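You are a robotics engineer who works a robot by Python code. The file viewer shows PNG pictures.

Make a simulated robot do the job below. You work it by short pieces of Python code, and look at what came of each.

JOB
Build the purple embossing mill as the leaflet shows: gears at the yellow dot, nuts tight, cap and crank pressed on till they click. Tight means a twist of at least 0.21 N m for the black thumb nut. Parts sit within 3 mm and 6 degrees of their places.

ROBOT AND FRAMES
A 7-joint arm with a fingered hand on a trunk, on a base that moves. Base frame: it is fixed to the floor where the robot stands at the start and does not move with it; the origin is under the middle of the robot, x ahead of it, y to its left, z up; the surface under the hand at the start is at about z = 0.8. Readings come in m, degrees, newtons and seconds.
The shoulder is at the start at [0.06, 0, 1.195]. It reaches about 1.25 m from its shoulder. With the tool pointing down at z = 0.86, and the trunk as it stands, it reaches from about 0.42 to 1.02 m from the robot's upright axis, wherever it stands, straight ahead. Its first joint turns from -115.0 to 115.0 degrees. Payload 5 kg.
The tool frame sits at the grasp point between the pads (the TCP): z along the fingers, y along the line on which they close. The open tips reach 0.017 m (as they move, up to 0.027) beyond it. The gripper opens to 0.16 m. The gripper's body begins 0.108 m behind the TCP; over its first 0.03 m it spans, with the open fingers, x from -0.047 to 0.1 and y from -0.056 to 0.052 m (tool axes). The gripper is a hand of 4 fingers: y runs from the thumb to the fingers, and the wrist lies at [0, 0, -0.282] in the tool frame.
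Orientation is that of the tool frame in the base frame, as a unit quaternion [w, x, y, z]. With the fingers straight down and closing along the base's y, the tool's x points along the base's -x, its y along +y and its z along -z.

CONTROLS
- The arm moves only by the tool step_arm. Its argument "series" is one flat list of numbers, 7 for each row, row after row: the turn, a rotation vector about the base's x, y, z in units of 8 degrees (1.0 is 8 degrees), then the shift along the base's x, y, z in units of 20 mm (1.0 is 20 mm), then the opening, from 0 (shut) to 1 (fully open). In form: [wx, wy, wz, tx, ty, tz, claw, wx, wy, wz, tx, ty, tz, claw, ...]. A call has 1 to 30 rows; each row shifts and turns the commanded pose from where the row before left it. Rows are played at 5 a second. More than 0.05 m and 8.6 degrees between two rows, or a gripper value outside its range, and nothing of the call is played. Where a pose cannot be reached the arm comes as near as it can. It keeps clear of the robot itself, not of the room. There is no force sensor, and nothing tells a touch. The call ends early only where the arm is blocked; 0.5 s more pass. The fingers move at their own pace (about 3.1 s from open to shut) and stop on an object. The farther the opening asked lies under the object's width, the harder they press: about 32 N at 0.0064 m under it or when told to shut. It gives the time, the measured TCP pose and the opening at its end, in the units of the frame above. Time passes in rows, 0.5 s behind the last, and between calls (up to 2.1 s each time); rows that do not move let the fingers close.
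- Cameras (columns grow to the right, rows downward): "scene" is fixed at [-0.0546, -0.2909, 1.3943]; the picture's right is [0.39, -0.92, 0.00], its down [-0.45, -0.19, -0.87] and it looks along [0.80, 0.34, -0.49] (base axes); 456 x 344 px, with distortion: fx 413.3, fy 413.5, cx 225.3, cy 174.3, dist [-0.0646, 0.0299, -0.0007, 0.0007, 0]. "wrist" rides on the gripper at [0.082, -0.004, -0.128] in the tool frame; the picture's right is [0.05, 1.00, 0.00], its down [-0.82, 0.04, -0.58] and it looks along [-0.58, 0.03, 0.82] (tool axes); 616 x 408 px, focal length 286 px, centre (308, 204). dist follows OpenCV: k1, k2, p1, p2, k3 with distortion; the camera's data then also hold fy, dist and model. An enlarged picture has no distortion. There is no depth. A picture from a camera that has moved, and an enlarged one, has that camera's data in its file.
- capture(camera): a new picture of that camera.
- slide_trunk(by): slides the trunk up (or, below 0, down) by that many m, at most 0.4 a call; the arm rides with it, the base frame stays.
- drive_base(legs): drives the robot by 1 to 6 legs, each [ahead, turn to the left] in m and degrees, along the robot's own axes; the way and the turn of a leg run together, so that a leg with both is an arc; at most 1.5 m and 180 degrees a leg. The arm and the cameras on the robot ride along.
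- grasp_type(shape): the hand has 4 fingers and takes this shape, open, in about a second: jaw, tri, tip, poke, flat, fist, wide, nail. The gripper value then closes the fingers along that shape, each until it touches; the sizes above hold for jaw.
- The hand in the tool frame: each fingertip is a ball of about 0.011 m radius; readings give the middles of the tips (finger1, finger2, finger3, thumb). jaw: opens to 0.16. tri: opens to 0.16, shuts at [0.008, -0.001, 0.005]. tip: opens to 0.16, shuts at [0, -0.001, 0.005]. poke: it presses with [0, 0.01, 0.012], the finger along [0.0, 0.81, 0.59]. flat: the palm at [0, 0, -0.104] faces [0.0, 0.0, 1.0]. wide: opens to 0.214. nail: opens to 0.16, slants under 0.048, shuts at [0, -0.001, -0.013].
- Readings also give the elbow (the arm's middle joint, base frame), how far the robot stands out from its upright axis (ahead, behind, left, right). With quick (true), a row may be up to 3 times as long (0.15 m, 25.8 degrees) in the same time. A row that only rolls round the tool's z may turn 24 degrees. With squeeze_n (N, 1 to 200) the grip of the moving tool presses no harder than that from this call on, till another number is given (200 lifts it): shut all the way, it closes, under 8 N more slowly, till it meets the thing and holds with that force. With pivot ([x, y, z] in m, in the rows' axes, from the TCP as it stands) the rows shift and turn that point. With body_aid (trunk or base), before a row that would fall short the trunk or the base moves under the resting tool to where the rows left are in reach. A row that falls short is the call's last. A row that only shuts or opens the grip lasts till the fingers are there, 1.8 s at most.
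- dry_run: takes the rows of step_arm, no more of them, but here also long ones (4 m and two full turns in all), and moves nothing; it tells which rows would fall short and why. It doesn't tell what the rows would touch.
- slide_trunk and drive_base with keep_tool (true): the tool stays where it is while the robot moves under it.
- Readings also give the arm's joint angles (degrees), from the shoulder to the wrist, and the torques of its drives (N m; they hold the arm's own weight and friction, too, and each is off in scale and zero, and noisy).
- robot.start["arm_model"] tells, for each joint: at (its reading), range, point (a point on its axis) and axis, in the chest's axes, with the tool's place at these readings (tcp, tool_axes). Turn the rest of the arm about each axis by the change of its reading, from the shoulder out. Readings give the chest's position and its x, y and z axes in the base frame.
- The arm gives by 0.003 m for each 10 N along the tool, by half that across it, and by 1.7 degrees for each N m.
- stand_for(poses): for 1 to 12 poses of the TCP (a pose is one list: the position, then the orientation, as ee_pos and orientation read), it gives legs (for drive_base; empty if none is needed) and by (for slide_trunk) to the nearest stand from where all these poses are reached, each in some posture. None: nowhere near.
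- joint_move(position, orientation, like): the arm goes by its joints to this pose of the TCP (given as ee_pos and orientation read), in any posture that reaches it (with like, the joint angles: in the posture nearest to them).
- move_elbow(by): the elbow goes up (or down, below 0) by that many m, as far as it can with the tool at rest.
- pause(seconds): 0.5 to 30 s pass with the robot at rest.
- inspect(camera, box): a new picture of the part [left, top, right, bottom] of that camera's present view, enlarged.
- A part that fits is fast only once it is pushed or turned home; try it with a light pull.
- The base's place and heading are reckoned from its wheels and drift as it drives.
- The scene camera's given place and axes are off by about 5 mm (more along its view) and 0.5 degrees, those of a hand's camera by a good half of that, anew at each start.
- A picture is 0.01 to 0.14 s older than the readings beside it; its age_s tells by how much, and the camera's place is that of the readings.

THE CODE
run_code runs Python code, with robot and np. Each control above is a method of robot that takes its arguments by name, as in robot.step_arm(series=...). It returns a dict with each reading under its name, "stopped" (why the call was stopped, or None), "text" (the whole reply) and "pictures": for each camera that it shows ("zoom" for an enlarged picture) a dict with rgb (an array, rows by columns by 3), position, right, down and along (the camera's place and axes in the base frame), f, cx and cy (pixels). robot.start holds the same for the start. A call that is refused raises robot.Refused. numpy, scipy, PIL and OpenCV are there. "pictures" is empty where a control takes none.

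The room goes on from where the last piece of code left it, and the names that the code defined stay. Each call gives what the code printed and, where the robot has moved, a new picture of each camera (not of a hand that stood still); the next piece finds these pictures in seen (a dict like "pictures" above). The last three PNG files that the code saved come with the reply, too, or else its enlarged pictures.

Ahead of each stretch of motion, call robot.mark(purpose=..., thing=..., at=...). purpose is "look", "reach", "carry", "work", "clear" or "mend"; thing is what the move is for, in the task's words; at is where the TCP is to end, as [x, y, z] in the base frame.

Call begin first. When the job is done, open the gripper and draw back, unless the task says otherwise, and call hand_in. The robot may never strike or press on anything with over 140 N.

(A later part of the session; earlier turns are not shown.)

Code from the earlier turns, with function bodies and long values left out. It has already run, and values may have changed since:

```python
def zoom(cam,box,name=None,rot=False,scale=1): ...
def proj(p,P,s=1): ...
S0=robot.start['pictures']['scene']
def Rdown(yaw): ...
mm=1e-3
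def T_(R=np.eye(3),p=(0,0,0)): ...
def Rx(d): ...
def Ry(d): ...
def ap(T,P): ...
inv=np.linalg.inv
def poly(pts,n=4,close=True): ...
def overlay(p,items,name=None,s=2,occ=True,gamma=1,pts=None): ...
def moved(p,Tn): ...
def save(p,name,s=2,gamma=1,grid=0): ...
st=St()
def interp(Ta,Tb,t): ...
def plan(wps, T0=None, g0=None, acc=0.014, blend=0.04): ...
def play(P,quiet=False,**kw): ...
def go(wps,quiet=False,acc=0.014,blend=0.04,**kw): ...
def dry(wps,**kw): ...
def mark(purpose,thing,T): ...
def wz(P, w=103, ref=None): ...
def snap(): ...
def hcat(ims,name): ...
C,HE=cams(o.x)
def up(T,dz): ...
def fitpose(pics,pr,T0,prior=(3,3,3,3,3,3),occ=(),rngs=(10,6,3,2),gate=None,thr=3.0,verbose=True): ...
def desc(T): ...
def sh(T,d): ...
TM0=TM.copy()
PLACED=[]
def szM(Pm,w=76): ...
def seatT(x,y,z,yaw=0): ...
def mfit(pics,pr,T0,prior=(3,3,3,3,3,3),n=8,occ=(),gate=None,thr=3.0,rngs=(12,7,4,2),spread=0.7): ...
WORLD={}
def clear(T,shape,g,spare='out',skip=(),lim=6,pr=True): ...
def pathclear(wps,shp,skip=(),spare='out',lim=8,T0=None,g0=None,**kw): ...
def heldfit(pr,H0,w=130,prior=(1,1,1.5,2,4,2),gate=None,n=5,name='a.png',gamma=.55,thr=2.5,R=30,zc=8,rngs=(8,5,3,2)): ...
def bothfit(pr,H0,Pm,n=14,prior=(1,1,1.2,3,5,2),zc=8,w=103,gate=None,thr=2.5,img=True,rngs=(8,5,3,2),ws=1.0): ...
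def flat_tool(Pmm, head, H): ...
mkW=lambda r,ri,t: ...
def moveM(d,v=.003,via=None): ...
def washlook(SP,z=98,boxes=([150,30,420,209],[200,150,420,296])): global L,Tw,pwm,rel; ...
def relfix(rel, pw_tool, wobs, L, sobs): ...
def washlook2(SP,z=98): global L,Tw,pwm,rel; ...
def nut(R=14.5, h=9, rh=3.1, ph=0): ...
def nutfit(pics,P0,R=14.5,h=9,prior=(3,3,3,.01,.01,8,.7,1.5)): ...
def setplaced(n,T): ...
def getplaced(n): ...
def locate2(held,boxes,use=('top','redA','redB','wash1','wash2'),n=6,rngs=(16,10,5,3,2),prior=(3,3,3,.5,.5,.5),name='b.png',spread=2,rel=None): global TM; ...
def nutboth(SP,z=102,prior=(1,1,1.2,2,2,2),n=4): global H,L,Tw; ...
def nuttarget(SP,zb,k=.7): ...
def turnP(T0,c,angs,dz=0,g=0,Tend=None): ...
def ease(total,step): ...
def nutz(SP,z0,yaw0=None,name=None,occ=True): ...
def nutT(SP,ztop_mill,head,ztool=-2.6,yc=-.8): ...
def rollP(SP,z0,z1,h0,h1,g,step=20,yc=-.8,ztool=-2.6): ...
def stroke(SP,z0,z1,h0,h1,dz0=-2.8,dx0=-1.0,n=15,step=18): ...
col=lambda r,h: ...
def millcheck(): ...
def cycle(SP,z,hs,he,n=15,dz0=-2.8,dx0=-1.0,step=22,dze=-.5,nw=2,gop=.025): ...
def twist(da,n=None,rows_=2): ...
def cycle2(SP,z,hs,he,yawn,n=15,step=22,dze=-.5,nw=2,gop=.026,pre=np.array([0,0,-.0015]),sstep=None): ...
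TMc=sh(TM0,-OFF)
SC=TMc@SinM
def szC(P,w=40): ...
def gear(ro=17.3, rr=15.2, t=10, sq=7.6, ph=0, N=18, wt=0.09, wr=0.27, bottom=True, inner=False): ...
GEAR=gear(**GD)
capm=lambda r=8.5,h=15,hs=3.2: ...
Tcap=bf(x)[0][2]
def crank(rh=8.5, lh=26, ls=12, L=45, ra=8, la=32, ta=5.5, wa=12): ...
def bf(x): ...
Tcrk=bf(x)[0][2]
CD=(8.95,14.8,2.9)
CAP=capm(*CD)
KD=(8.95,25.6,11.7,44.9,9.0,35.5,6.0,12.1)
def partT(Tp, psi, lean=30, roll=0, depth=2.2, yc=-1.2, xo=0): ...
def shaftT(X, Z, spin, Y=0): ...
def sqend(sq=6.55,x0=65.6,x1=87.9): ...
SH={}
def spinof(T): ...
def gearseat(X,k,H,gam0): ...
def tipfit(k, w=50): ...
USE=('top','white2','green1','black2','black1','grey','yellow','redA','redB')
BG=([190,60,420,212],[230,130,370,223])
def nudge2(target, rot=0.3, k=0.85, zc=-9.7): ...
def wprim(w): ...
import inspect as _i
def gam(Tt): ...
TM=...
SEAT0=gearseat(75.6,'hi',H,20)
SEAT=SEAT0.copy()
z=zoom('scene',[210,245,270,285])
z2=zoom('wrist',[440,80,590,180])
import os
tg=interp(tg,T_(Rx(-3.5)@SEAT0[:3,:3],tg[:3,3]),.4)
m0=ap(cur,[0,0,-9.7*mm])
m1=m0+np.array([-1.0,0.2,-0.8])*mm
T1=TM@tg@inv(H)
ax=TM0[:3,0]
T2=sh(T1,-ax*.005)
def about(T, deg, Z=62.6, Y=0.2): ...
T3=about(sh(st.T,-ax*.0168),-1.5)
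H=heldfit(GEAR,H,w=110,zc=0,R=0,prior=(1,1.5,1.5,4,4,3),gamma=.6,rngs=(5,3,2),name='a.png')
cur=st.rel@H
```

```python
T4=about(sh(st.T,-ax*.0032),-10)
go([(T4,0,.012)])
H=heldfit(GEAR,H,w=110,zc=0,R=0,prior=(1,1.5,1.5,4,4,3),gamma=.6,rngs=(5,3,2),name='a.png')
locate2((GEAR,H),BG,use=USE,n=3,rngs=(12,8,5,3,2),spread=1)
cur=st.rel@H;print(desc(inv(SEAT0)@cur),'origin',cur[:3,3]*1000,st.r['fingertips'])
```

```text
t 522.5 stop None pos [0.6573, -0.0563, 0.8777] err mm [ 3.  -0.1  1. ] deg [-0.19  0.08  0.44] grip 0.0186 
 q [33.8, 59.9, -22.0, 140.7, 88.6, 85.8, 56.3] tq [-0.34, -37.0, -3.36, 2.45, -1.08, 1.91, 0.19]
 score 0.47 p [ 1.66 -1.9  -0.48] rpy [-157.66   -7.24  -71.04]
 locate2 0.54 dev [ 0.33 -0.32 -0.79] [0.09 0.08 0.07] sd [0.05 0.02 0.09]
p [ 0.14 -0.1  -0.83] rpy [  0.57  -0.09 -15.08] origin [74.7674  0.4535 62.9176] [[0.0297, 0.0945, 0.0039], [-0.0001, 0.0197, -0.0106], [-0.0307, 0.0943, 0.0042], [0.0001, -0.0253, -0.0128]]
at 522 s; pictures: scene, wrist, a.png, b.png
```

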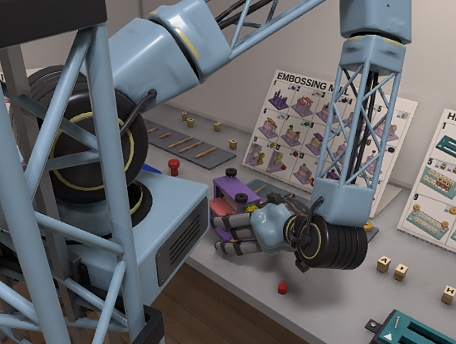

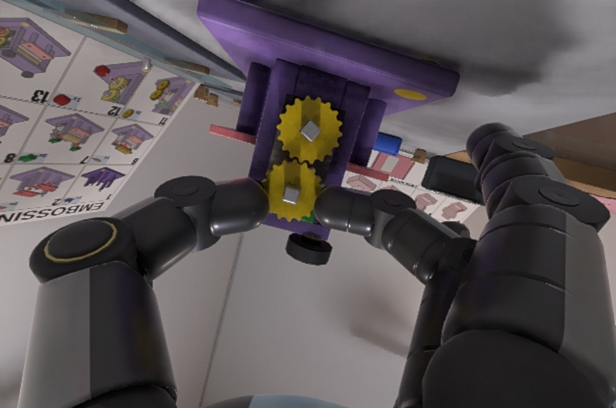

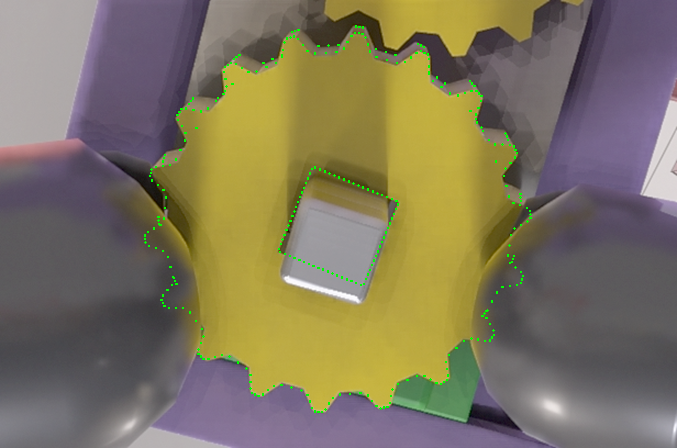

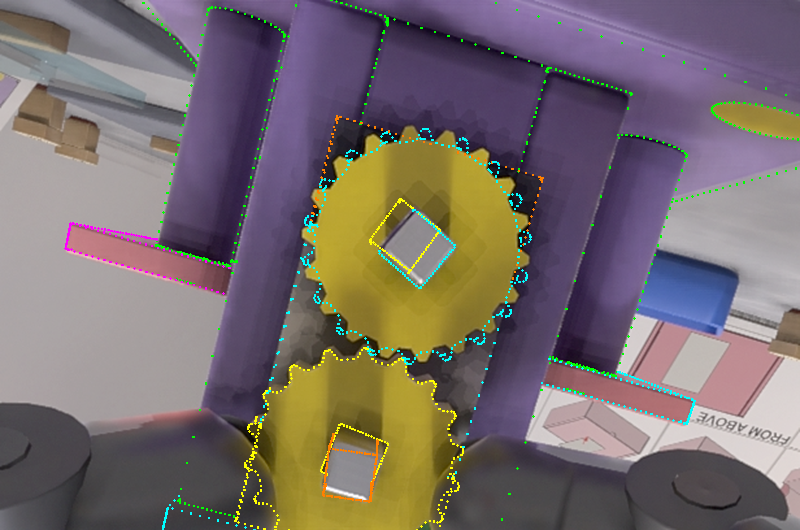

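```python
z=zoom('wrist',[0,25,190,150]);save(z,'a.png',s=1.6,gamma=.8)
z=zoom('scene',[268,276,298,300]);save(z,'b.png',s=2,gamma=.8)
z=zoom('scene',[305,140,365,190]);save(z,'c.png',s=2.4,gamma=.9)
print(CD,KD)
print(desc(Tcap),desc(Tcrk))
```

```text
(8.95, 14.8, 2.9) (8.95, 25.6, 11.7, 44.9, 9.0, 35.5, 6.0, 12.1)
p [ 529.36 -169.13  811.97] rpy [0. 0. 0.] p [ 708.06 -215.18  806.44] rpy [  90.11    0.59 -132.34]
at 522 s; pictures: a.png, b.png, c.png
```

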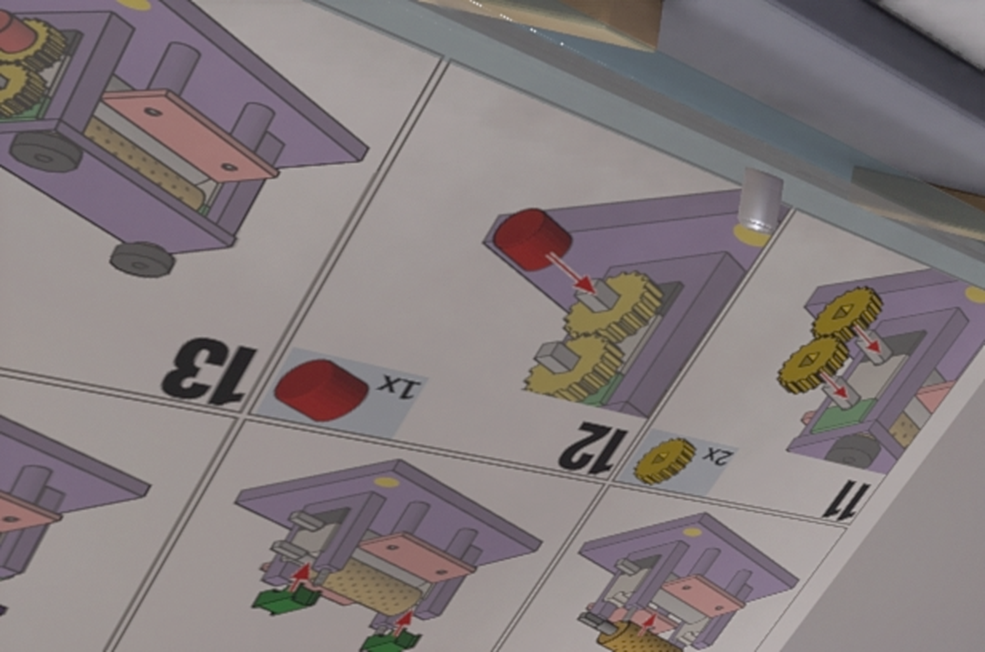

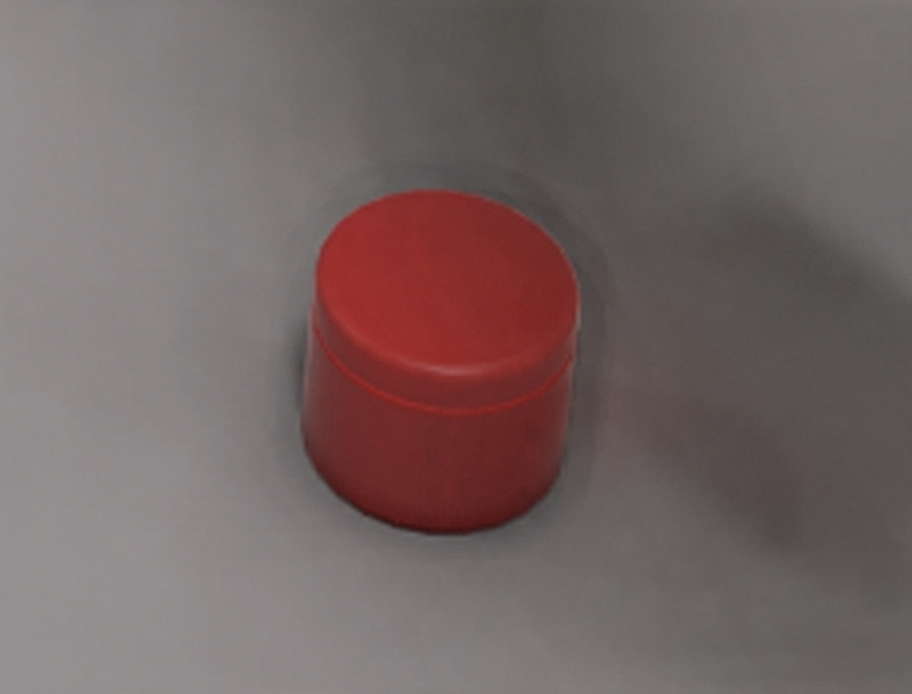

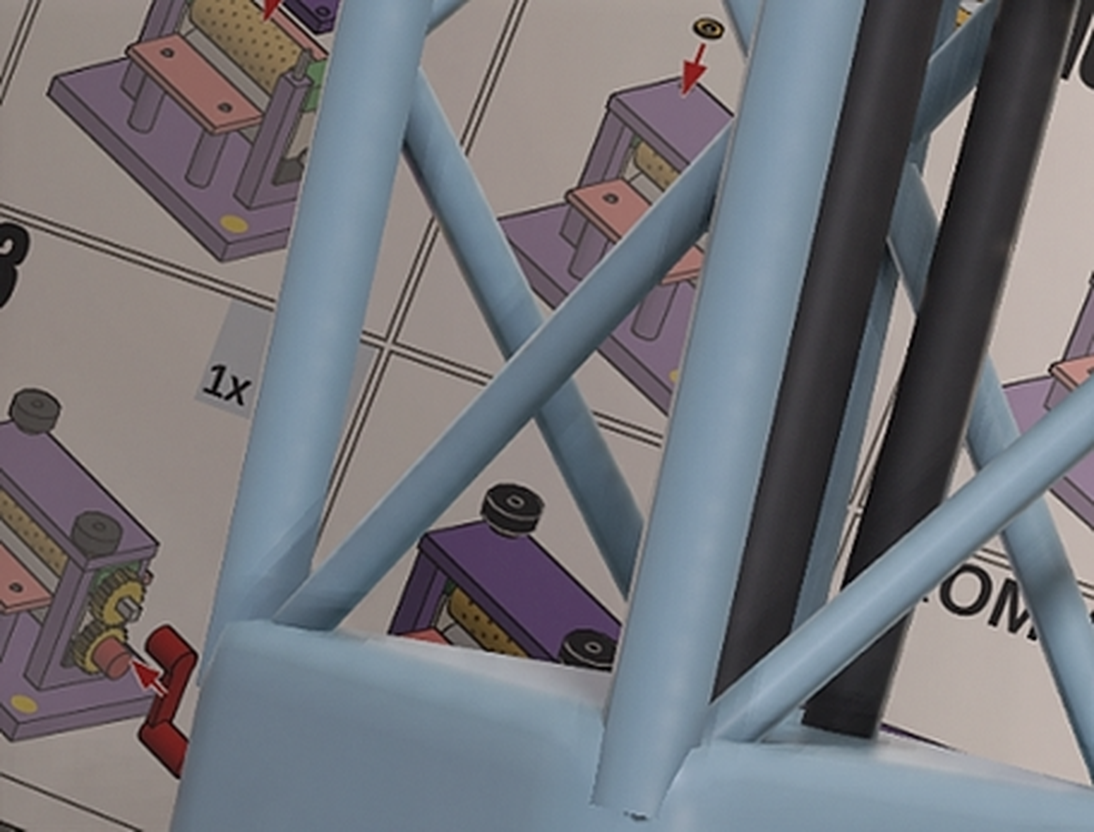

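```python
G2=st.rel@H;print('gear2',desc(G2),spinof(G2))
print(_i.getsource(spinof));print(WORLD['gearL'],WORLD['cap'],WORLD['chest'],WORLD['printer'])
print([n for n,_,_ in PLACED]);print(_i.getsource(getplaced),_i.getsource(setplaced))
TM=TMc.copy()
Tb=T_(np.eye(3),Tcap[:3,3])
Trel=sh(st.T,ax*.0015)
for psi in (-195,-210,-225,-240):
    Tg=partT(Tb,psi,30,0,depth=2.7)
    print(psi);clear(Tg,'nail',19,'out',skip=('cap',),lim=25);clear(Tg,'nail',9,'inn',skip=('cap',),lim=25)
    Tr=sh(Trel,ax*.04+np.array([0,0,.005]))
    Tmid=T_(Rdown((psi-218)/2)@Ry(-25),np.array([.585,-.15,.915]))
    Th=sh(Tg,-Tg[:3,2]*0+np.array([0,0,.02]))
    r=dry([(Tr,.03,.015),(Tmid,.02,.03),(up(Th,.03),.019,.02),(Th,.019,.01),(Tg,.019,.01)])
```

```text
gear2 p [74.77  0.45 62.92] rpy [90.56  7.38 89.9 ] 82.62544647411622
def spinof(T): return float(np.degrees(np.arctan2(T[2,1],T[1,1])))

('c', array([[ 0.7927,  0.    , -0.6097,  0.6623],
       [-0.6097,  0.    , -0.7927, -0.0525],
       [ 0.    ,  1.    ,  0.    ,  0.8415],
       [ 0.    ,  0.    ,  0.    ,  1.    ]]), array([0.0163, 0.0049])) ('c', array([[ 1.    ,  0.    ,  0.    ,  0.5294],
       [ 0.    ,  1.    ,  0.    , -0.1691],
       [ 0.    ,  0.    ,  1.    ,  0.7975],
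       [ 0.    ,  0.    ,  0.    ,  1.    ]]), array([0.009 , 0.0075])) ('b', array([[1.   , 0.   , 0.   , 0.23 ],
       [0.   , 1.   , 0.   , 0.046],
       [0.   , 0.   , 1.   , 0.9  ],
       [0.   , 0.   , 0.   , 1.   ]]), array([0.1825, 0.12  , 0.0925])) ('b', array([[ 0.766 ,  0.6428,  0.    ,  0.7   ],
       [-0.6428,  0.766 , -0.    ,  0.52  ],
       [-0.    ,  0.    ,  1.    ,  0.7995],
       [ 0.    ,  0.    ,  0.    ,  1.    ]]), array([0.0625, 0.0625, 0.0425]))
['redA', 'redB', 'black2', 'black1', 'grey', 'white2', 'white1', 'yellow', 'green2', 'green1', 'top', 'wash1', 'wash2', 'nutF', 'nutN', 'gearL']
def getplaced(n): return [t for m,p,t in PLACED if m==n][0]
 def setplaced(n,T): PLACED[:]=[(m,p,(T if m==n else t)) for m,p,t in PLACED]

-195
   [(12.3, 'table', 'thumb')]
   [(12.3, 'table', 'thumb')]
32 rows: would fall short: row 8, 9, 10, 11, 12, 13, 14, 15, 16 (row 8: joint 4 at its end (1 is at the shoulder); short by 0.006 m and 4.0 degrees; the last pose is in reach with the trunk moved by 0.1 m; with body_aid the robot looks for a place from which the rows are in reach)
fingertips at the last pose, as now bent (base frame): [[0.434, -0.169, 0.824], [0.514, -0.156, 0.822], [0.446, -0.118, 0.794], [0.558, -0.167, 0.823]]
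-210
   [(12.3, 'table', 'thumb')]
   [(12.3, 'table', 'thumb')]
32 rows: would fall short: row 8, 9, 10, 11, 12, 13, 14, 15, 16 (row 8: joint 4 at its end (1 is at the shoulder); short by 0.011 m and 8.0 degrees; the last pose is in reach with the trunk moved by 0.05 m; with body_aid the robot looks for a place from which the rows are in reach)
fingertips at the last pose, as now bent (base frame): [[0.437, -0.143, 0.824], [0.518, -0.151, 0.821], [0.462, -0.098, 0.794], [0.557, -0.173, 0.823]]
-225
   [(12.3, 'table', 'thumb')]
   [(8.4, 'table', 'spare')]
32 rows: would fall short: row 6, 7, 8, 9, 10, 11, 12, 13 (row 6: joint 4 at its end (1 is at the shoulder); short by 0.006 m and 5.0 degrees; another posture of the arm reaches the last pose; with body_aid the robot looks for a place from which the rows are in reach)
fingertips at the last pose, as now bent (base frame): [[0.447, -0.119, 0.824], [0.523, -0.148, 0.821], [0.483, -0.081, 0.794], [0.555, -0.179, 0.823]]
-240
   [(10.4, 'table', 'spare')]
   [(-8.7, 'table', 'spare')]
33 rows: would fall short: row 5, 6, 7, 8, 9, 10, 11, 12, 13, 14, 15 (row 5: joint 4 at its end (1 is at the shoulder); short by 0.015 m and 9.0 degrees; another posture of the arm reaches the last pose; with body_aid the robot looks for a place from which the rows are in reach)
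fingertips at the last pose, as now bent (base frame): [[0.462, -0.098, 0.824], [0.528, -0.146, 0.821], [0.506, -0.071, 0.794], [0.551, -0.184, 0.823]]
at 522 s; pictures: scene, wrist
```

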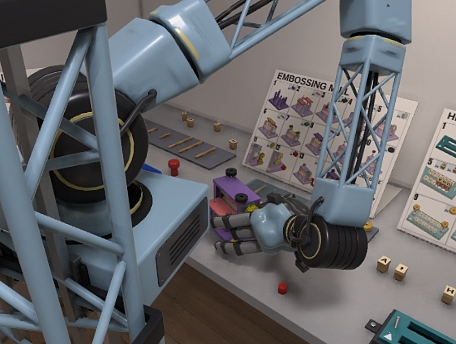

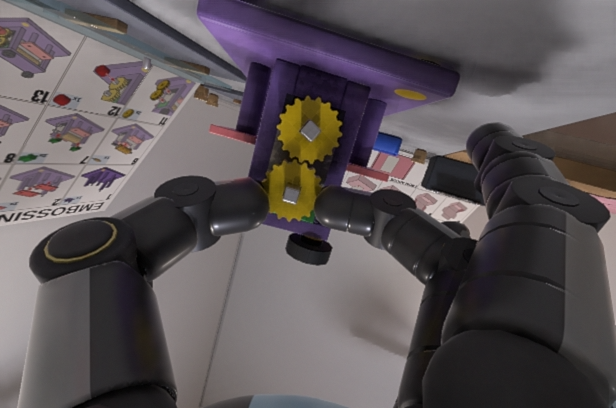

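```python
def dryz(wps,dz,first=1):
    w=[(up(T,-dz) if i>=first else T,g,v) for i,(T,g,v) in enumerate(wps)];return dry(w)
Tr=sh(Trel,ax*.04+np.array([0,0,.005]))
Hc=inv(partT(Tb,180,30,0,depth=2.7))@Tb
def capseat(X,gm,Hc_): 
    return shaftT(X,31.3,gm)
Tins=TM@partT(shaftT(120,31.3,0),180,30,0)
print(desc(Tins))
for dz in (.10,.15):
  for psi in (-205,):
    Tg=partT(Tb,psi,30,0,depth=2.7)
    Tmid=T_(Rdown((psi-218)/2)@Ry(-15),np.array([.57,-.16,.93]))
    Tlook=T_(Rdown(-140)@Ry(-60),np.array([.58,-.27,1.0]))
    print('dz',dz,'psi',psi)
    dryz([(Tr,.03,.015),(Tmid,.02,.03),(up(Tg,.05),.019,.02),(Tg,.019,.01)],dz)
    dryz([(Tr,.03,.015),(Tmid,.02,.03),(Tg,.019,.04),(up(Tg,.04),0,.04),(Tlook,0,.04),(up(Tins,.04),0,.04),(Tins,0,.04)],dz)
```

```text
p [626.46 -94.46 842.03] rpy [ 180.     60.   -127.57]
dz 0.1 psi -205
31 rows: would fall short: row 9, 10, 11, 12, 13 (row 9: joint 4 at its end (1 is at the shoulder); short by 0.013 m and 7.0 degrees; another posture of the arm reaches the last pose; with body_aid the robot looks for a place from which the rows are in reach)
fingertips at the last pose, as now bent (base frame): [[0.435, -0.151, 0.724], [0.516, -0.153, 0.721], [0.456, -0.104, 0.694], [0.558, -0.171, 0.723]]
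47 rows: every row is in reach
fingertips at the last pose, as now bent (base frame): [[0.548, -0.045, 0.715], [0.608, -0.088, 0.748], [0.565, -0.02, 0.767], [0.643, -0.116, 0.749]]
dz 0.15 psi -205
30 rows: every row is in reach
fingertips at the last pose, as now bent (base frame): [[0.435, -0.152, 0.674], [0.516, -0.153, 0.672], [0.456, -0.104, 0.644], [0.558, -0.171, 0.673]]
47 rows: every row is in reach
fingertips at the last pose, as now bent (base frame): [[0.549, -0.045, 0.665], [0.609, -0.088, 0.698], [0.566, -0.02, 0.717], [0.644, -0.116, 0.699]]
at 522 s; pictures: scene, wrist
```

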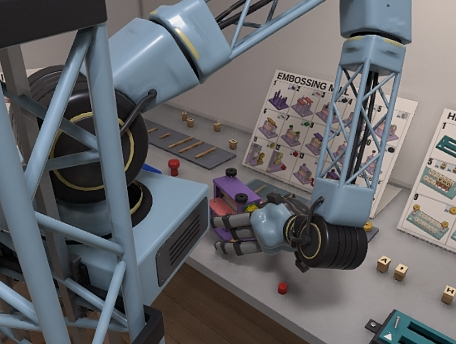

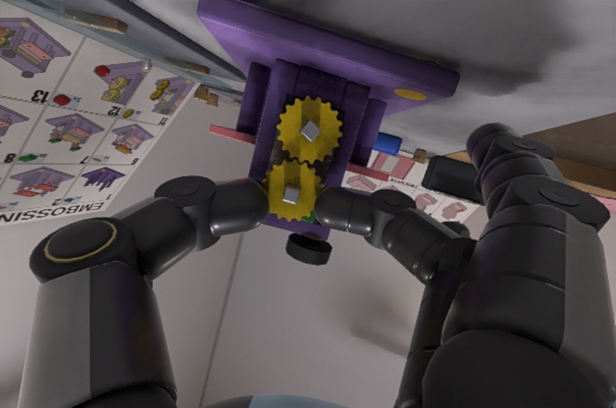

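```python
Tr=sh(Trel,ax*.04+np.array([0,0,.005]))
mark('clear','yellow gear',Tr)
play([(Trel,0.012),(Trel,.032),(Trel,.032),(Trel,.032)]+plan([(sh(Trel,ax*.012),.032,.008),(Tr,.030,.015)],T0=Trel,g0=.032,blend=.004))
PLACED.append(('gearU',GEAR,G2))
locate2(None,BG,use=USE,n=3,rngs=(16,10,5,3,2),spread=1.5,rel=sh(inv(TMc)@st.T,(0,0,-.004)))
print(desc(TM),desc(TMc))
```

```text
t 525.5 stop None pos [0.6329, -0.0882, 0.8842] err mm [3.9 0.9 2.5] deg [-0.19  0.08  0.44] grip 0.0306 
 q [37.1, 59.7, -25.2, 139.2, 83.1, 86.8, 56.7] tq [0.98, -34.59, -4.95, 1.75, -0.59, 1.39, 0.25]
 locate2 0.57 dev [-0.96 -1.3  -1.9 ] [-0.52 -0.49 -0.2 ] sd [0.07 0.06 0.11]
p [701.03  -0.18 811.3 ] rpy [   0.02   -0.35 -128.22] p [700.12  -0.65 809.88] rpy [   0.      0.   -127.57]
at 525 s; pictures: scene, wrist, b.png
```

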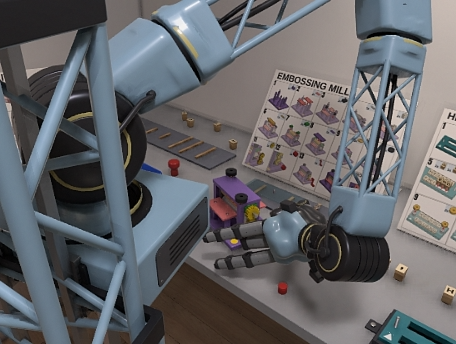

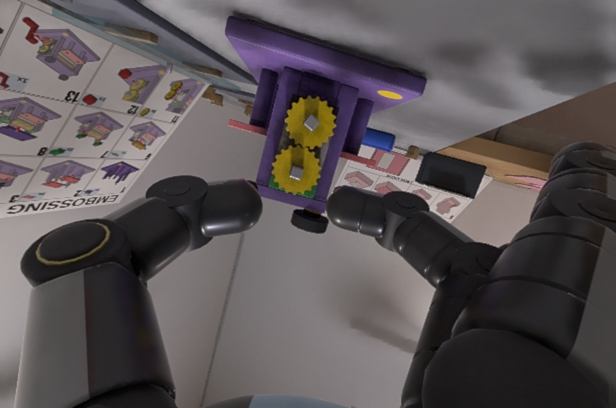

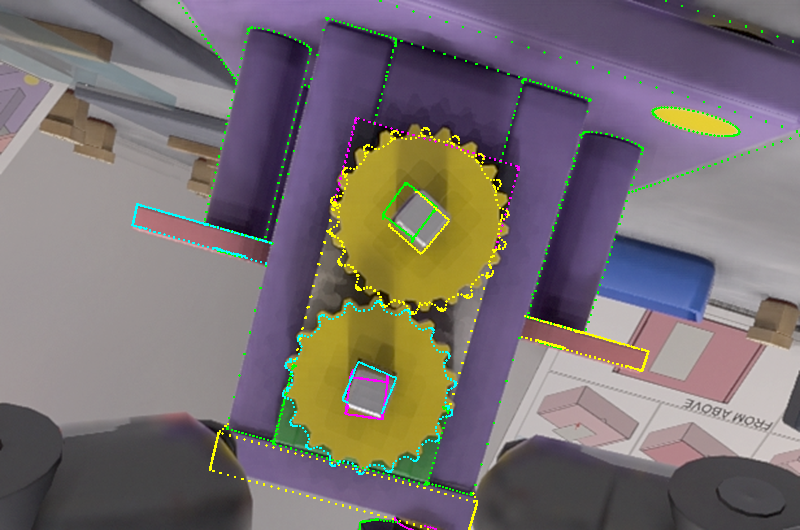

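```python
def tipsq(a=3.4,z=0): return poly([(a*i,a*j,z) for i,j in ((1,1),(1,-1),(-1,-1),(-1,1))],n=14)
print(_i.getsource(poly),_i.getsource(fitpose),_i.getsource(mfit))
ims=[];ZS={}
for k,Z,sp,Y in (('lo',31.3,-25,-1),('hi',62.8,-3,0)):
    P=moved(wz(np.array([88,Y,Z])*mm,60,moved(st.w,st.rel@HE)),st.rel@HE);ZS[k]=P
    S=shaftT(87.7,Z,sp,Y);im=overlay(P,[(tipsq(),S)],s=1.6,gamma=.6,occ=False);u=proj(P,S[:3,3],1.6)[0];bx=(int(u[0]-250),int(u[1]-250),int(u[0]+250),int(u[1]+250));ims.append(im.crop(bx))
hcat(ims,'a.png')
```

```text
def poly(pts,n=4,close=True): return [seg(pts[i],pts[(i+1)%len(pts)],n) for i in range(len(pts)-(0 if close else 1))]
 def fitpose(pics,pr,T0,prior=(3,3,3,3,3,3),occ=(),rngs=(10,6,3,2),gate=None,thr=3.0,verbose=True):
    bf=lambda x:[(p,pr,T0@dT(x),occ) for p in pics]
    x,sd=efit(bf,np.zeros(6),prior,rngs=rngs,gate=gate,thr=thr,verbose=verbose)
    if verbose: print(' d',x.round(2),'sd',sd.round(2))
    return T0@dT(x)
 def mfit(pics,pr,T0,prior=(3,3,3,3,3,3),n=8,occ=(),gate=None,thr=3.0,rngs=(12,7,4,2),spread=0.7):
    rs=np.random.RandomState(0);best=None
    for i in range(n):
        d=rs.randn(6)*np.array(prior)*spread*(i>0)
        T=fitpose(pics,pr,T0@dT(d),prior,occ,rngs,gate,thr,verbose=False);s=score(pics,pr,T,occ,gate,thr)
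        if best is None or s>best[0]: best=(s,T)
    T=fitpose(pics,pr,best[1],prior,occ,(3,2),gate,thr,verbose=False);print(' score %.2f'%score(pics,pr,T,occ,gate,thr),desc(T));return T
at 525 s; pictures: a.png
```

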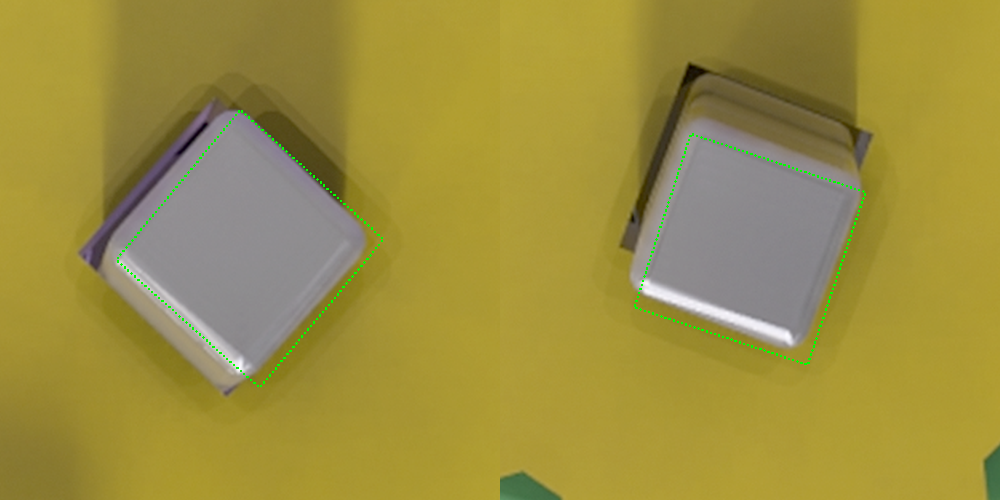

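```python
SH['lo']=seatT(0,-.55,31.2)@T_(Rx(-26),np.zeros(3));SH['hi']=seatT(0,.3,62.3)@T_(Rx(-2.6),np.zeros(3))
WORLD['gearU']=('c',sh(WORLD['gearL'][1],(0,0,.0312)),WORLD['gearL'][2])
TMins=TM.copy();TM=TMc.copy()
Tg=partT(Tb,-205,30,0,depth=2.7)
mark('reach','red cap',Tg)
c0=np.array(st.r['chest position']);e0=np.array(st.r['ee_pos'])
r=robot.slide_trunk(by=.15);st.r=r
print(r['stopped'],np.array(r['chest position'])-c0,np.array(r['ee_pos'])-e0)
st.T=up(st.T,.15);WORLD['chest']=(WORLD['chest'][0],up(WORLD['chest'][1],.15),WORLD['chest'][2])
Tmid=T_(Rdown(-210)@Ry(0),np.array([.555,-.165,.93]))
wps=[(Tmid,.02,.04),(up(Tg,.045),.019,.025),(up(Tg,.016),.019,.01)]
pathclear(wps,'nail',skip=('cap',),lim=20);r=dry(wps)
if r['text'].startswith('every'): go(wps)
```

```text
None [ 0.0007 -0.0009  0.1496] [ 0.     -0.0004  0.1502]
path clearance []
21 rows: every row is in reach
fingertips at the last pose, as now bent (base frame): [[0.411, -0.13, 0.858], [0.511, -0.15, 0.839], [0.433, -0.083, 0.827], [0.56, -0.171, 0.841]]
t 532.4 stop None pos [0.532, -0.1655, 0.8293] err mm [3.4 2.3 2.6] deg [0.55 0.04 0.01] grip 0.0199 
 q [-27.8, 80.2, -35.0, 139.9, 143.4, 20.5, 71.4] tq [0.79, -34.78, -10.51, 6.5, 0.08, -1.42, 0.02]
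at 532 s; pictures: scene, wrist
```

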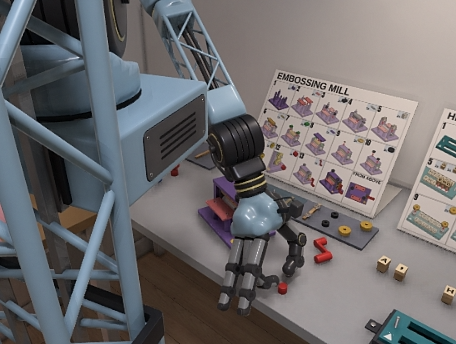

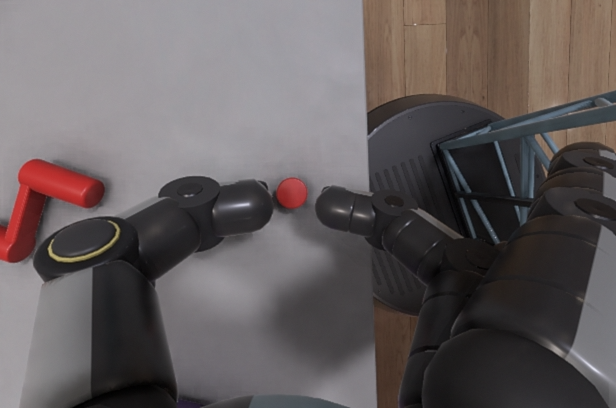

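```python
H0=inv(st.T)@Tb
Hq=heldfit(CAP,H0,w=70,zc=0,R=60,prior=(2,2,1.5,.3,.3,.1),gamma=.8)
print((H0[:3,3]*1000).round(2),(Hq[:3,3]*1000).round(2), 'world',(st.T@Hq)[:3,3]*1000)
z=zoom('scene',[255,260,315,305]);save(z,'b.png',s=2,gamma=.7)
print(st.r['fingertips'])
```

```text
score 0.74 p [-8.68 -2.26 13.66] rpy [-152.4    12.03 -112.08]
[-6.65 -1.2  13.22] [-8.68 -2.26 13.66] world [ 530.9683 -168.1839  810.5746]
[[0.0297, 0.124, -0.0144], [-0.0003, 0.0199, -0.0123], [-0.0302, 0.1222, -0.0134], [0.0007, -0.0225, -0.014]]
at 532 s; pictures: a.png, b.png
```

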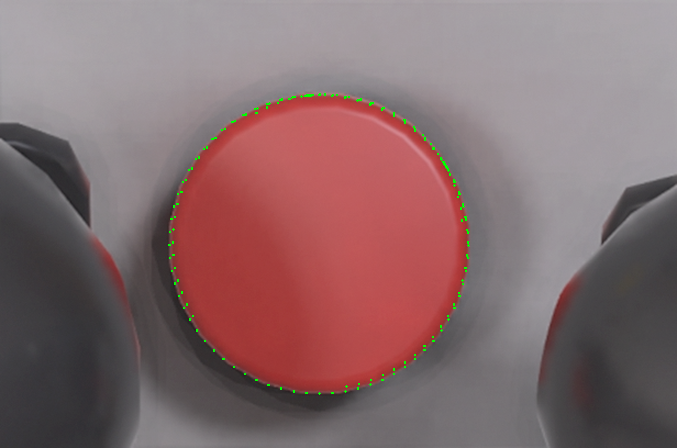

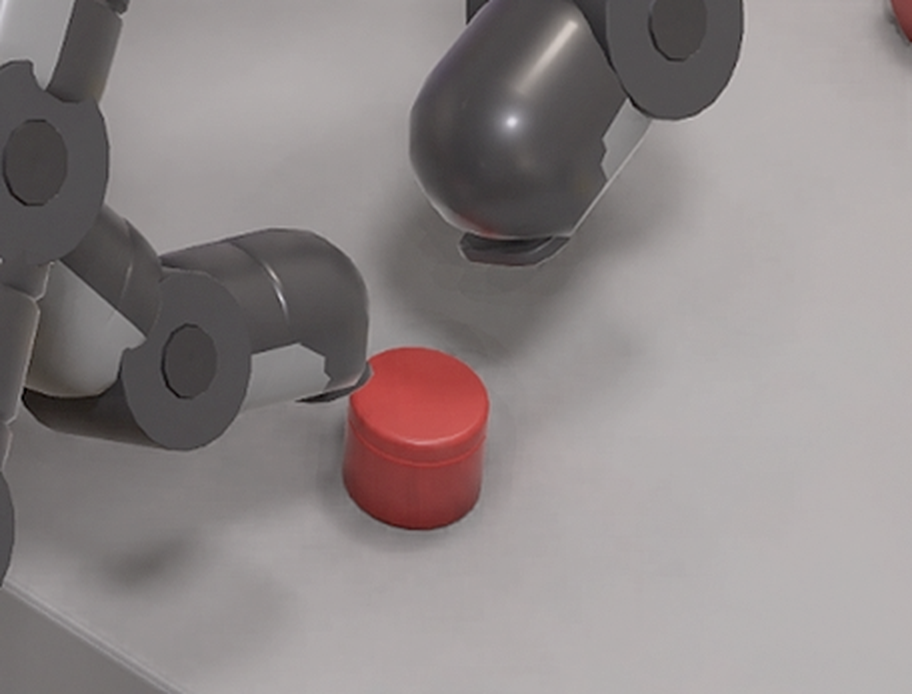

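```python
Tb=T_(np.eye(3),(st.T@Hq)[:3,3]);Tb[2,3]=.8110
Tg=partT(Tb,-205,30,0,depth=3.3)
mark('reach','red cap',Tg)
go([(up(Tg,.007),.019,.006),(Tg,.019,.004)],blend=.002)
H0=inv(Tg)@Tb
Hq=heldfit(CAP,H0,w=70,zc=0,R=40,prior=(1.5,1.5,1.5,.3,.3,.1),gamma=.8)
print((H0[:3,3]*1000).round(2),(Hq[:3,3]*1000).round(2), 'world',(st.T@Hq)[:3,3]*1000)
z=zoom('scene',[262,268,302,298]);save(z,'b.png',s=2,gamma=.7)
```

```text
t 533.5 stop None pos [0.5335, -0.1646, 0.8114] err mm [3.3 2.3 2.2] deg [0.55 0.04 0.01] grip 0.0199 
 q [-27.8, 82.2, -34.0, 138.2, 144.4, 20.6, 72.0] tq [1.36, -34.09, -10.16, 7.18, 0.2, -1.24, 0.14]
 score 0.76 p [ 1.18 -0.83 -0.95] rpy [-152.77   12.35 -111.91]
[ 1.65 -1.2  -1.16] [ 1.18 -0.83 -0.95] world [ 530.763  -167.7572  810.5839]
at 534 s; pictures: scene, wrist, a.png, b.png
```

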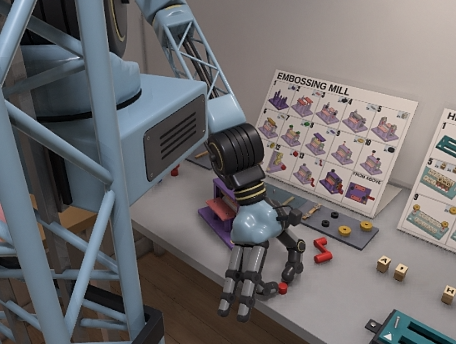

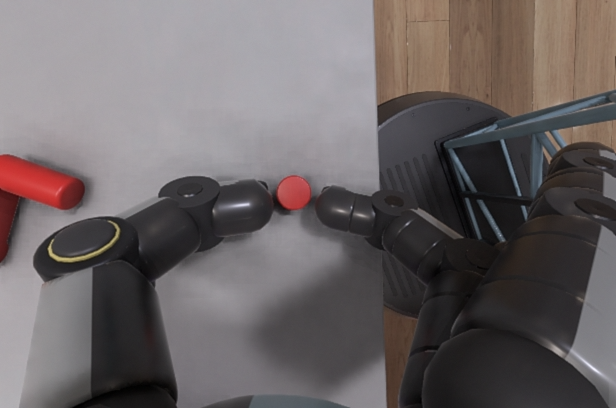

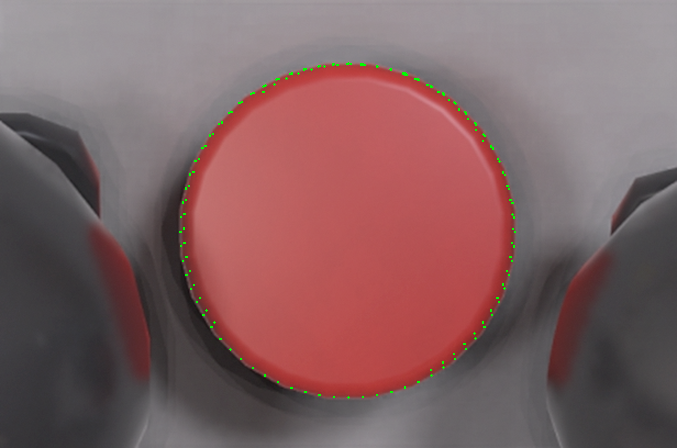

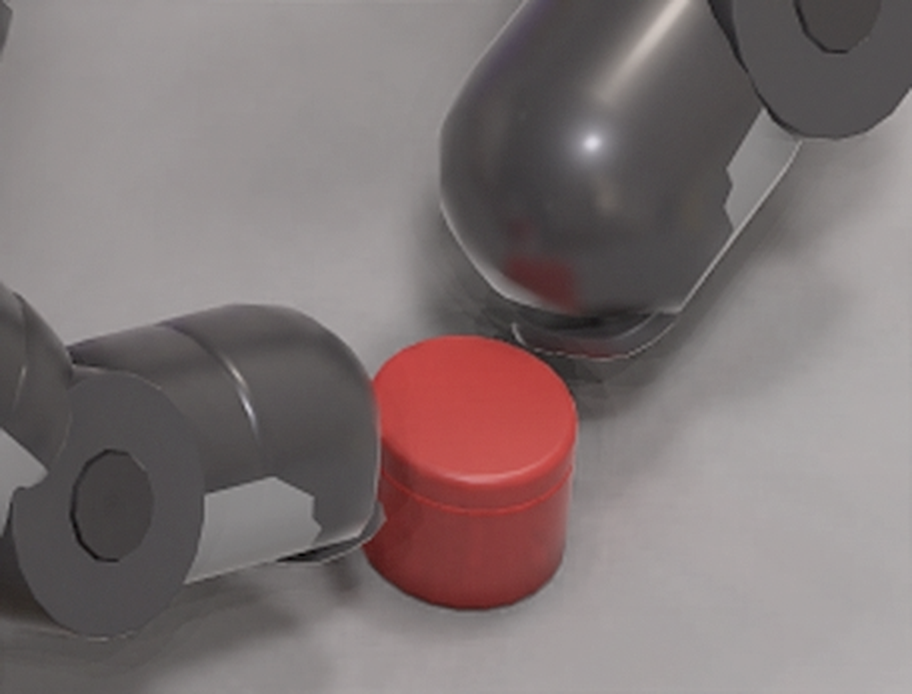

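```python
Tg2=Tg@T_(np.eye(3),np.array([-.4,.2,.3])*mm)
mark('carry','red cap',TMins@partT(shaftT(91,31.2,0),180,30,0))
play([(Tg2,.019),(Tg2,0),(Tg2,0)]+plan([(up(Tg2,.03),0,.010)],T0=Tg2,g0=0,acc=.003),squeeze_n=15)
H=heldfit(CAP,inv(Tg2)@Tg@Hq,w=70,zc=0,R=40,prior=(1.5,1.5,1.5,3,3,.1),gamma=.8)
print((H[:3,3]*1000).round(2),H[:3,2].round(3),st.r['fingertips'])
z=zoom('scene',[262,255,302,285]);save(z,'b.png',s=2,gamma=.7)
```

```text
t 536.2 stop None pos [0.5329, -0.1642, 0.8405] err mm [2.8 2.4 1.8] deg [ 0.64  0.1  -0.02] grip 0.0073 
 q [-27.8, 78.5, -35.6, 140.9, 142.5, 20.0, 71.3] tq [0.43, -34.14, -9.7, 6.68, 0.23, -1.41, 0.14]
 score 0.79 p [ 1.76 -1.53 -1.06] rpy [-153.18   12.63 -111.77]
[ 1.76 -1.53 -1.06] [ 0.491  0.014 -0.871] [[0.0304, 0.0946, 0.0038], [0.0, 0.0135, -0.0103], [-0.0308, 0.0983, 0.0031], [0.0006, -0.0183, -0.0131]]
at 536 s; pictures: scene, wrist, a.png, b.png
```

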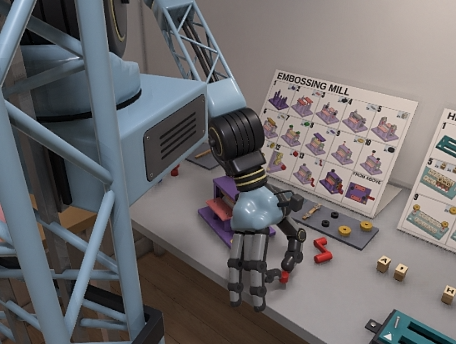

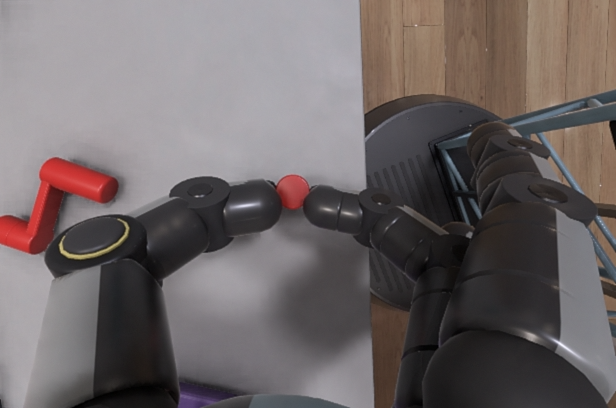

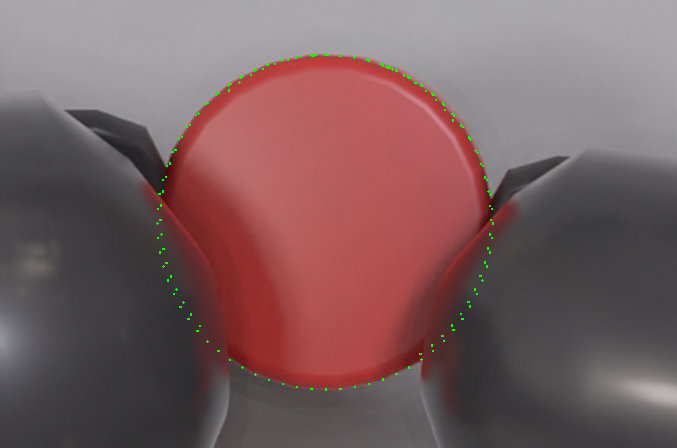

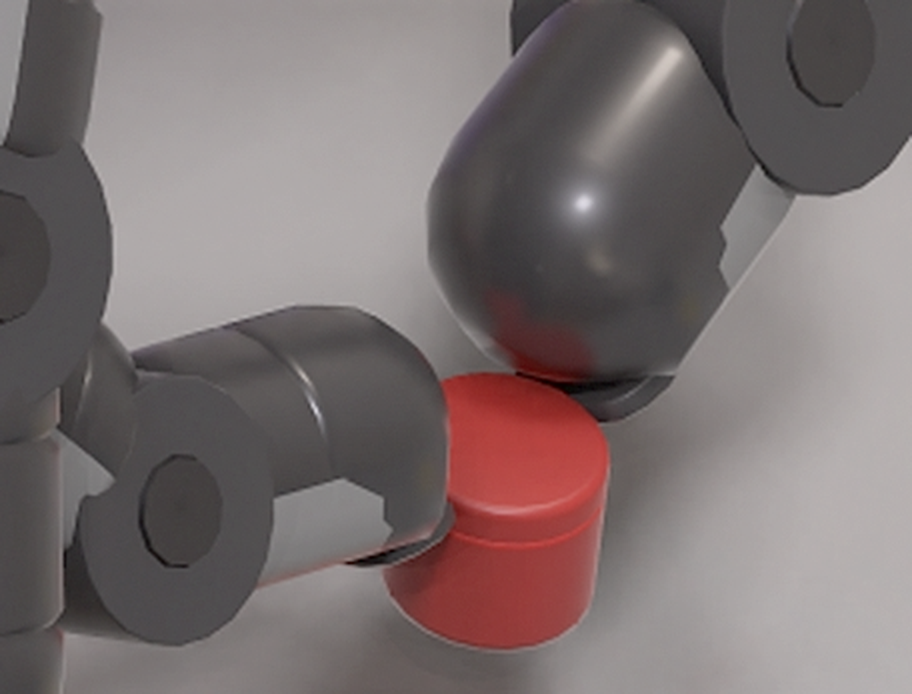

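```python
WORLD.pop('cap',None)
cam=np.array([-0.0546,-0.2909,1.3943])
for psi,lean,p in ((-150,-60,(.56,-.22,.93)),(-150,-70,(.56,-.22,.93)),(-160,-72,(.56,-.22,.93)),(-140,-60,(.56,-.22,.93)),(-150,-65,(.55,-.22,1.0))):
    T=T_(Rdown(psi)@Ry(lean),np.array(p));C=T@H;m=-C[:3,2];c=cam-C[:3,3];c/=np.linalg.norm(c)
    print(psi,lean,p,'m.c %.2f'%(m@c),'px',proj(SC,C[:3,3]).round(0))
    wps=[(T_(Rdown(-190)@Ry(0),np.array([.545,-.19,.89])),0,.03),(T,0,.035)]
    pathclear(wps,'nail',spare='inn',lim=20);r=dry(wps)
```

```text
Traceback (most recent call last):
  File "code270", line 6, in <module>
    print(psi,lean,p,'m.c %.2f'%(m@c),'px',proj(SC,C[:3,3]).round(0))
                                           ~~~~^^^^^^^^^^^^
  File "code8", line 17, in proj
    P=np.atleast_2d(P); c=(P-p['position'])@camR(p)
                             ~^^^^^^^^^^^^
IndexError: only integers, slices (`:`), ellipsis (`...`), numpy.newaxis (`None`) and integer or boolean arrays are valid indices
at 536 s; pictures: none, as the robot has not moved
```

```python
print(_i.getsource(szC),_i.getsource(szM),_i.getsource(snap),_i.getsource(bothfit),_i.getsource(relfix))
for psi,lean,p in ((-150,-60,(.56,-.22,.93)),(-150,-70,(.56,-.22,.93)),(-160,-72,(.56,-.22,.93)),(-140,-60,(.56,-.22,.93)),(-150,-65,(.55,-.22,1.0))):
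    T=T_(Rdown(psi)@Ry(lean),np.array(p));C=T@H;m=-C[:3,2];c=cam-C[:3,3];c/=np.linalg.norm(c)
    print(psi,lean,p,'m.c %.2f'%(m@c),'px',proj(st.s,C[:3,3]).round(0))
    wps=[(T_(Rdown(-190)@Ry(0),np.array([.545,-.19,.89])),0,.03),(T,0,.035)]
    pathclear(wps,'nail',spare='inn',lim=20);r=dry(wps)
```

```text
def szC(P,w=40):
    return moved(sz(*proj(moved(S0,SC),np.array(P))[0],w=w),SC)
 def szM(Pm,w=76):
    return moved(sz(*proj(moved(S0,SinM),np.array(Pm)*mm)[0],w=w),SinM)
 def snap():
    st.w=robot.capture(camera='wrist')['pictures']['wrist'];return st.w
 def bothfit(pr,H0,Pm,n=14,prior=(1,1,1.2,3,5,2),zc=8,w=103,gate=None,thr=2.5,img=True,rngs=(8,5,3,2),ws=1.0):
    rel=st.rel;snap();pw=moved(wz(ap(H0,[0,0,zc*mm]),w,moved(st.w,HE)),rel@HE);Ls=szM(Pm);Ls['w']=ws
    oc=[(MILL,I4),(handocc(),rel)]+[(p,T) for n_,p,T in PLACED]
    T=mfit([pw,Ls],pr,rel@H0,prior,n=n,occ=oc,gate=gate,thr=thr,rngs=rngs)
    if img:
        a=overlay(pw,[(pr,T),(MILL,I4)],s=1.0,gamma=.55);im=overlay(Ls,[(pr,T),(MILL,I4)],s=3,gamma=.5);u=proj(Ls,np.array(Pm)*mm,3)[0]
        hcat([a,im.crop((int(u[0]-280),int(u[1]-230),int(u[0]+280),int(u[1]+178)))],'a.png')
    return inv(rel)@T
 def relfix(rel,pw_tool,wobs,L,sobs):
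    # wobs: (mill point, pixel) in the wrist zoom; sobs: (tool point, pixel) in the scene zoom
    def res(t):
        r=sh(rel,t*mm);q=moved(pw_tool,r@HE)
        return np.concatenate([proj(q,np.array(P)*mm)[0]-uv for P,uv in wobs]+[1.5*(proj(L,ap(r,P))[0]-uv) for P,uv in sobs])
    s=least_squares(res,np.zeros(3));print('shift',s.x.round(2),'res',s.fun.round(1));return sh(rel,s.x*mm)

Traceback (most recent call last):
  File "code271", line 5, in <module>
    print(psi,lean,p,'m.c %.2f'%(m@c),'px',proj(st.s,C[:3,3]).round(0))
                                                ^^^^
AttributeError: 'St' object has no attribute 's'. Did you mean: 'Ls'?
at 536 s; pictures: none, as the robot has not moved
```

```python
for psi,lean,p in ((-150,-60,(.56,-.22,.93)),(-150,-70,(.56,-.22,.93)),(-160,-72,(.56,-.22,.93)),(-140,-60,(.56,-.22,.93)),(-150,-65,(.55,-.22,1.0))):
    T=T_(Rdown(psi)@Ry(lean),np.array(p));C=T@H;m=-C[:3,2];c=cam-C[:3,3];c/=np.linalg.norm(c)
    print(psi,lean,p,'m.c %.2f'%(m@c),'px',proj(moved(S0,SC),C[:3,3]).round(0))
    wps=[(T_(Rdown(-190)@Ry(0),np.array([.545,-.19,.89])),0,.03),(T,0,.035)]
    pathclear(wps,'nail',spare='inn',lim=20);r=dry(wps)
```

```text
-150 -60 (0.56, -0.22, 0.93) m.c 0.30 px [[320. 235.]]
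path clearance []
21 rows: every row is in reach
fingertips at the last pose, as now bent (base frame): [[0.486, -0.276, 0.904], [0.556, -0.234, 0.938], [0.47, -0.253, 0.957], [0.584, -0.219, 0.939]]
-150 -70 (0.56, -0.22, 0.93) m.c 0.40 px [[320. 235.]]
path clearance []
22 rows: every row is in reach
fingertips at the last pose, as now bent (base frame): [[0.484, -0.272, 0.902], [0.556, -0.235, 0.936], [0.472, -0.257, 0.959], [0.585, -0.22, 0.937]]
-160 -72 (0.56, -0.22, 0.93) m.c 0.29 px [[320. 235.]]
path clearance []
22 rows: every row is in reach
fingertips at the last pose, as now bent (base frame): [[0.475, -0.256, 0.902], [0.553, -0.233, 0.935], [0.467, -0.241, 0.96], [0.584, -0.223, 0.936]]
-140 -60 (0.56, -0.22, 0.93) m.c 0.43 px [[320. 235.]]
path clearance []
21 rows: every row is in reach
fingertips at the last pose, as now bent (base frame): [[0.498, -0.288, 0.904], [0.559, -0.234, 0.938], [0.477, -0.268, 0.957], [0.584, -0.215, 0.939]]
-150 -65 (0.55, -0.22, 1.0) m.c 0.36 px [[324. 206.]]
path clearance []
21 rows: every row is in reach
fingertips at the last pose, as now bent (base frame): [[0.475, -0.273, 0.973], [0.546, -0.234, 1.007], [0.461, -0.255, 1.029], [0.575, -0.219, 1.008]]
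at 536 s; pictures: scene, wrist
```

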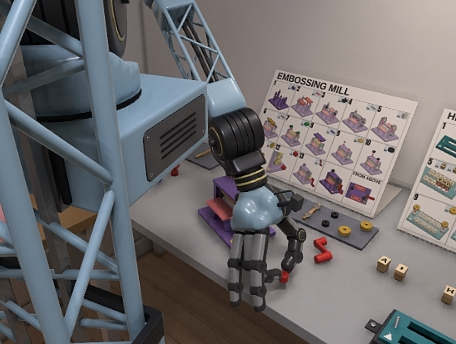

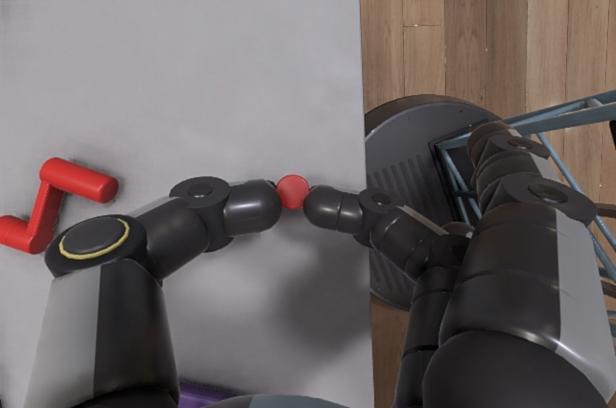

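```python
Tlook=T_(Rdown(-140)@Ry(-68),np.array([.56,-.21,.93]))
wps=[(T_(Rdown(-190)@Ry(0),np.array([.545,-.185,.89])),0,.03),(Tlook,0,.035)]
pathclear(wps,'nail',spare='inn',lim=30);r=dry(wps)
mark('look','red cap',Tlook)
go(wps)
H=heldfit(CAP,H,w=70,zc=0,R=40,prior=(1.5,1.5,1.5,4,4,.1),gamma=.6)
print((H[:3,3]*1000).round(2),H[:3,2].round(3))
C=st.T@H;L=szC(ap(C,[0,0,-.010]),w=26);save(L,'b.png',s=2,gamma=.6)
```

```text
path clearance []
23 rows: every row is in reach
fingertips at the last pose, as now bent (base frame): [[0.495, -0.275, 0.903], [0.559, -0.225, 0.936], [0.48, -0.261, 0.959], [0.585, -0.205, 0.937]]
t 541.3 stop None pos [0.5619, -0.2092, 0.9325] err mm [1.9 0.8 2.5] deg [0.07 0.15 0.51] grip 0.0069 
 q [13.8, 81.9, -41.0, 96.8, 35.1, 93.3, 57.4] tq [1.79, -45.44, -12.28, -2.04, -0.9, 1.38, 0.25]
 score 0.84 p [ 2.06 -1.86 -1.55] rpy [-153.38   12.72 -111.71]
[ 2.06 -1.86 -1.55] [ 0.489  0.017 -0.872]
at 541 s; pictures: scene, wrist, a.png, b.png
```

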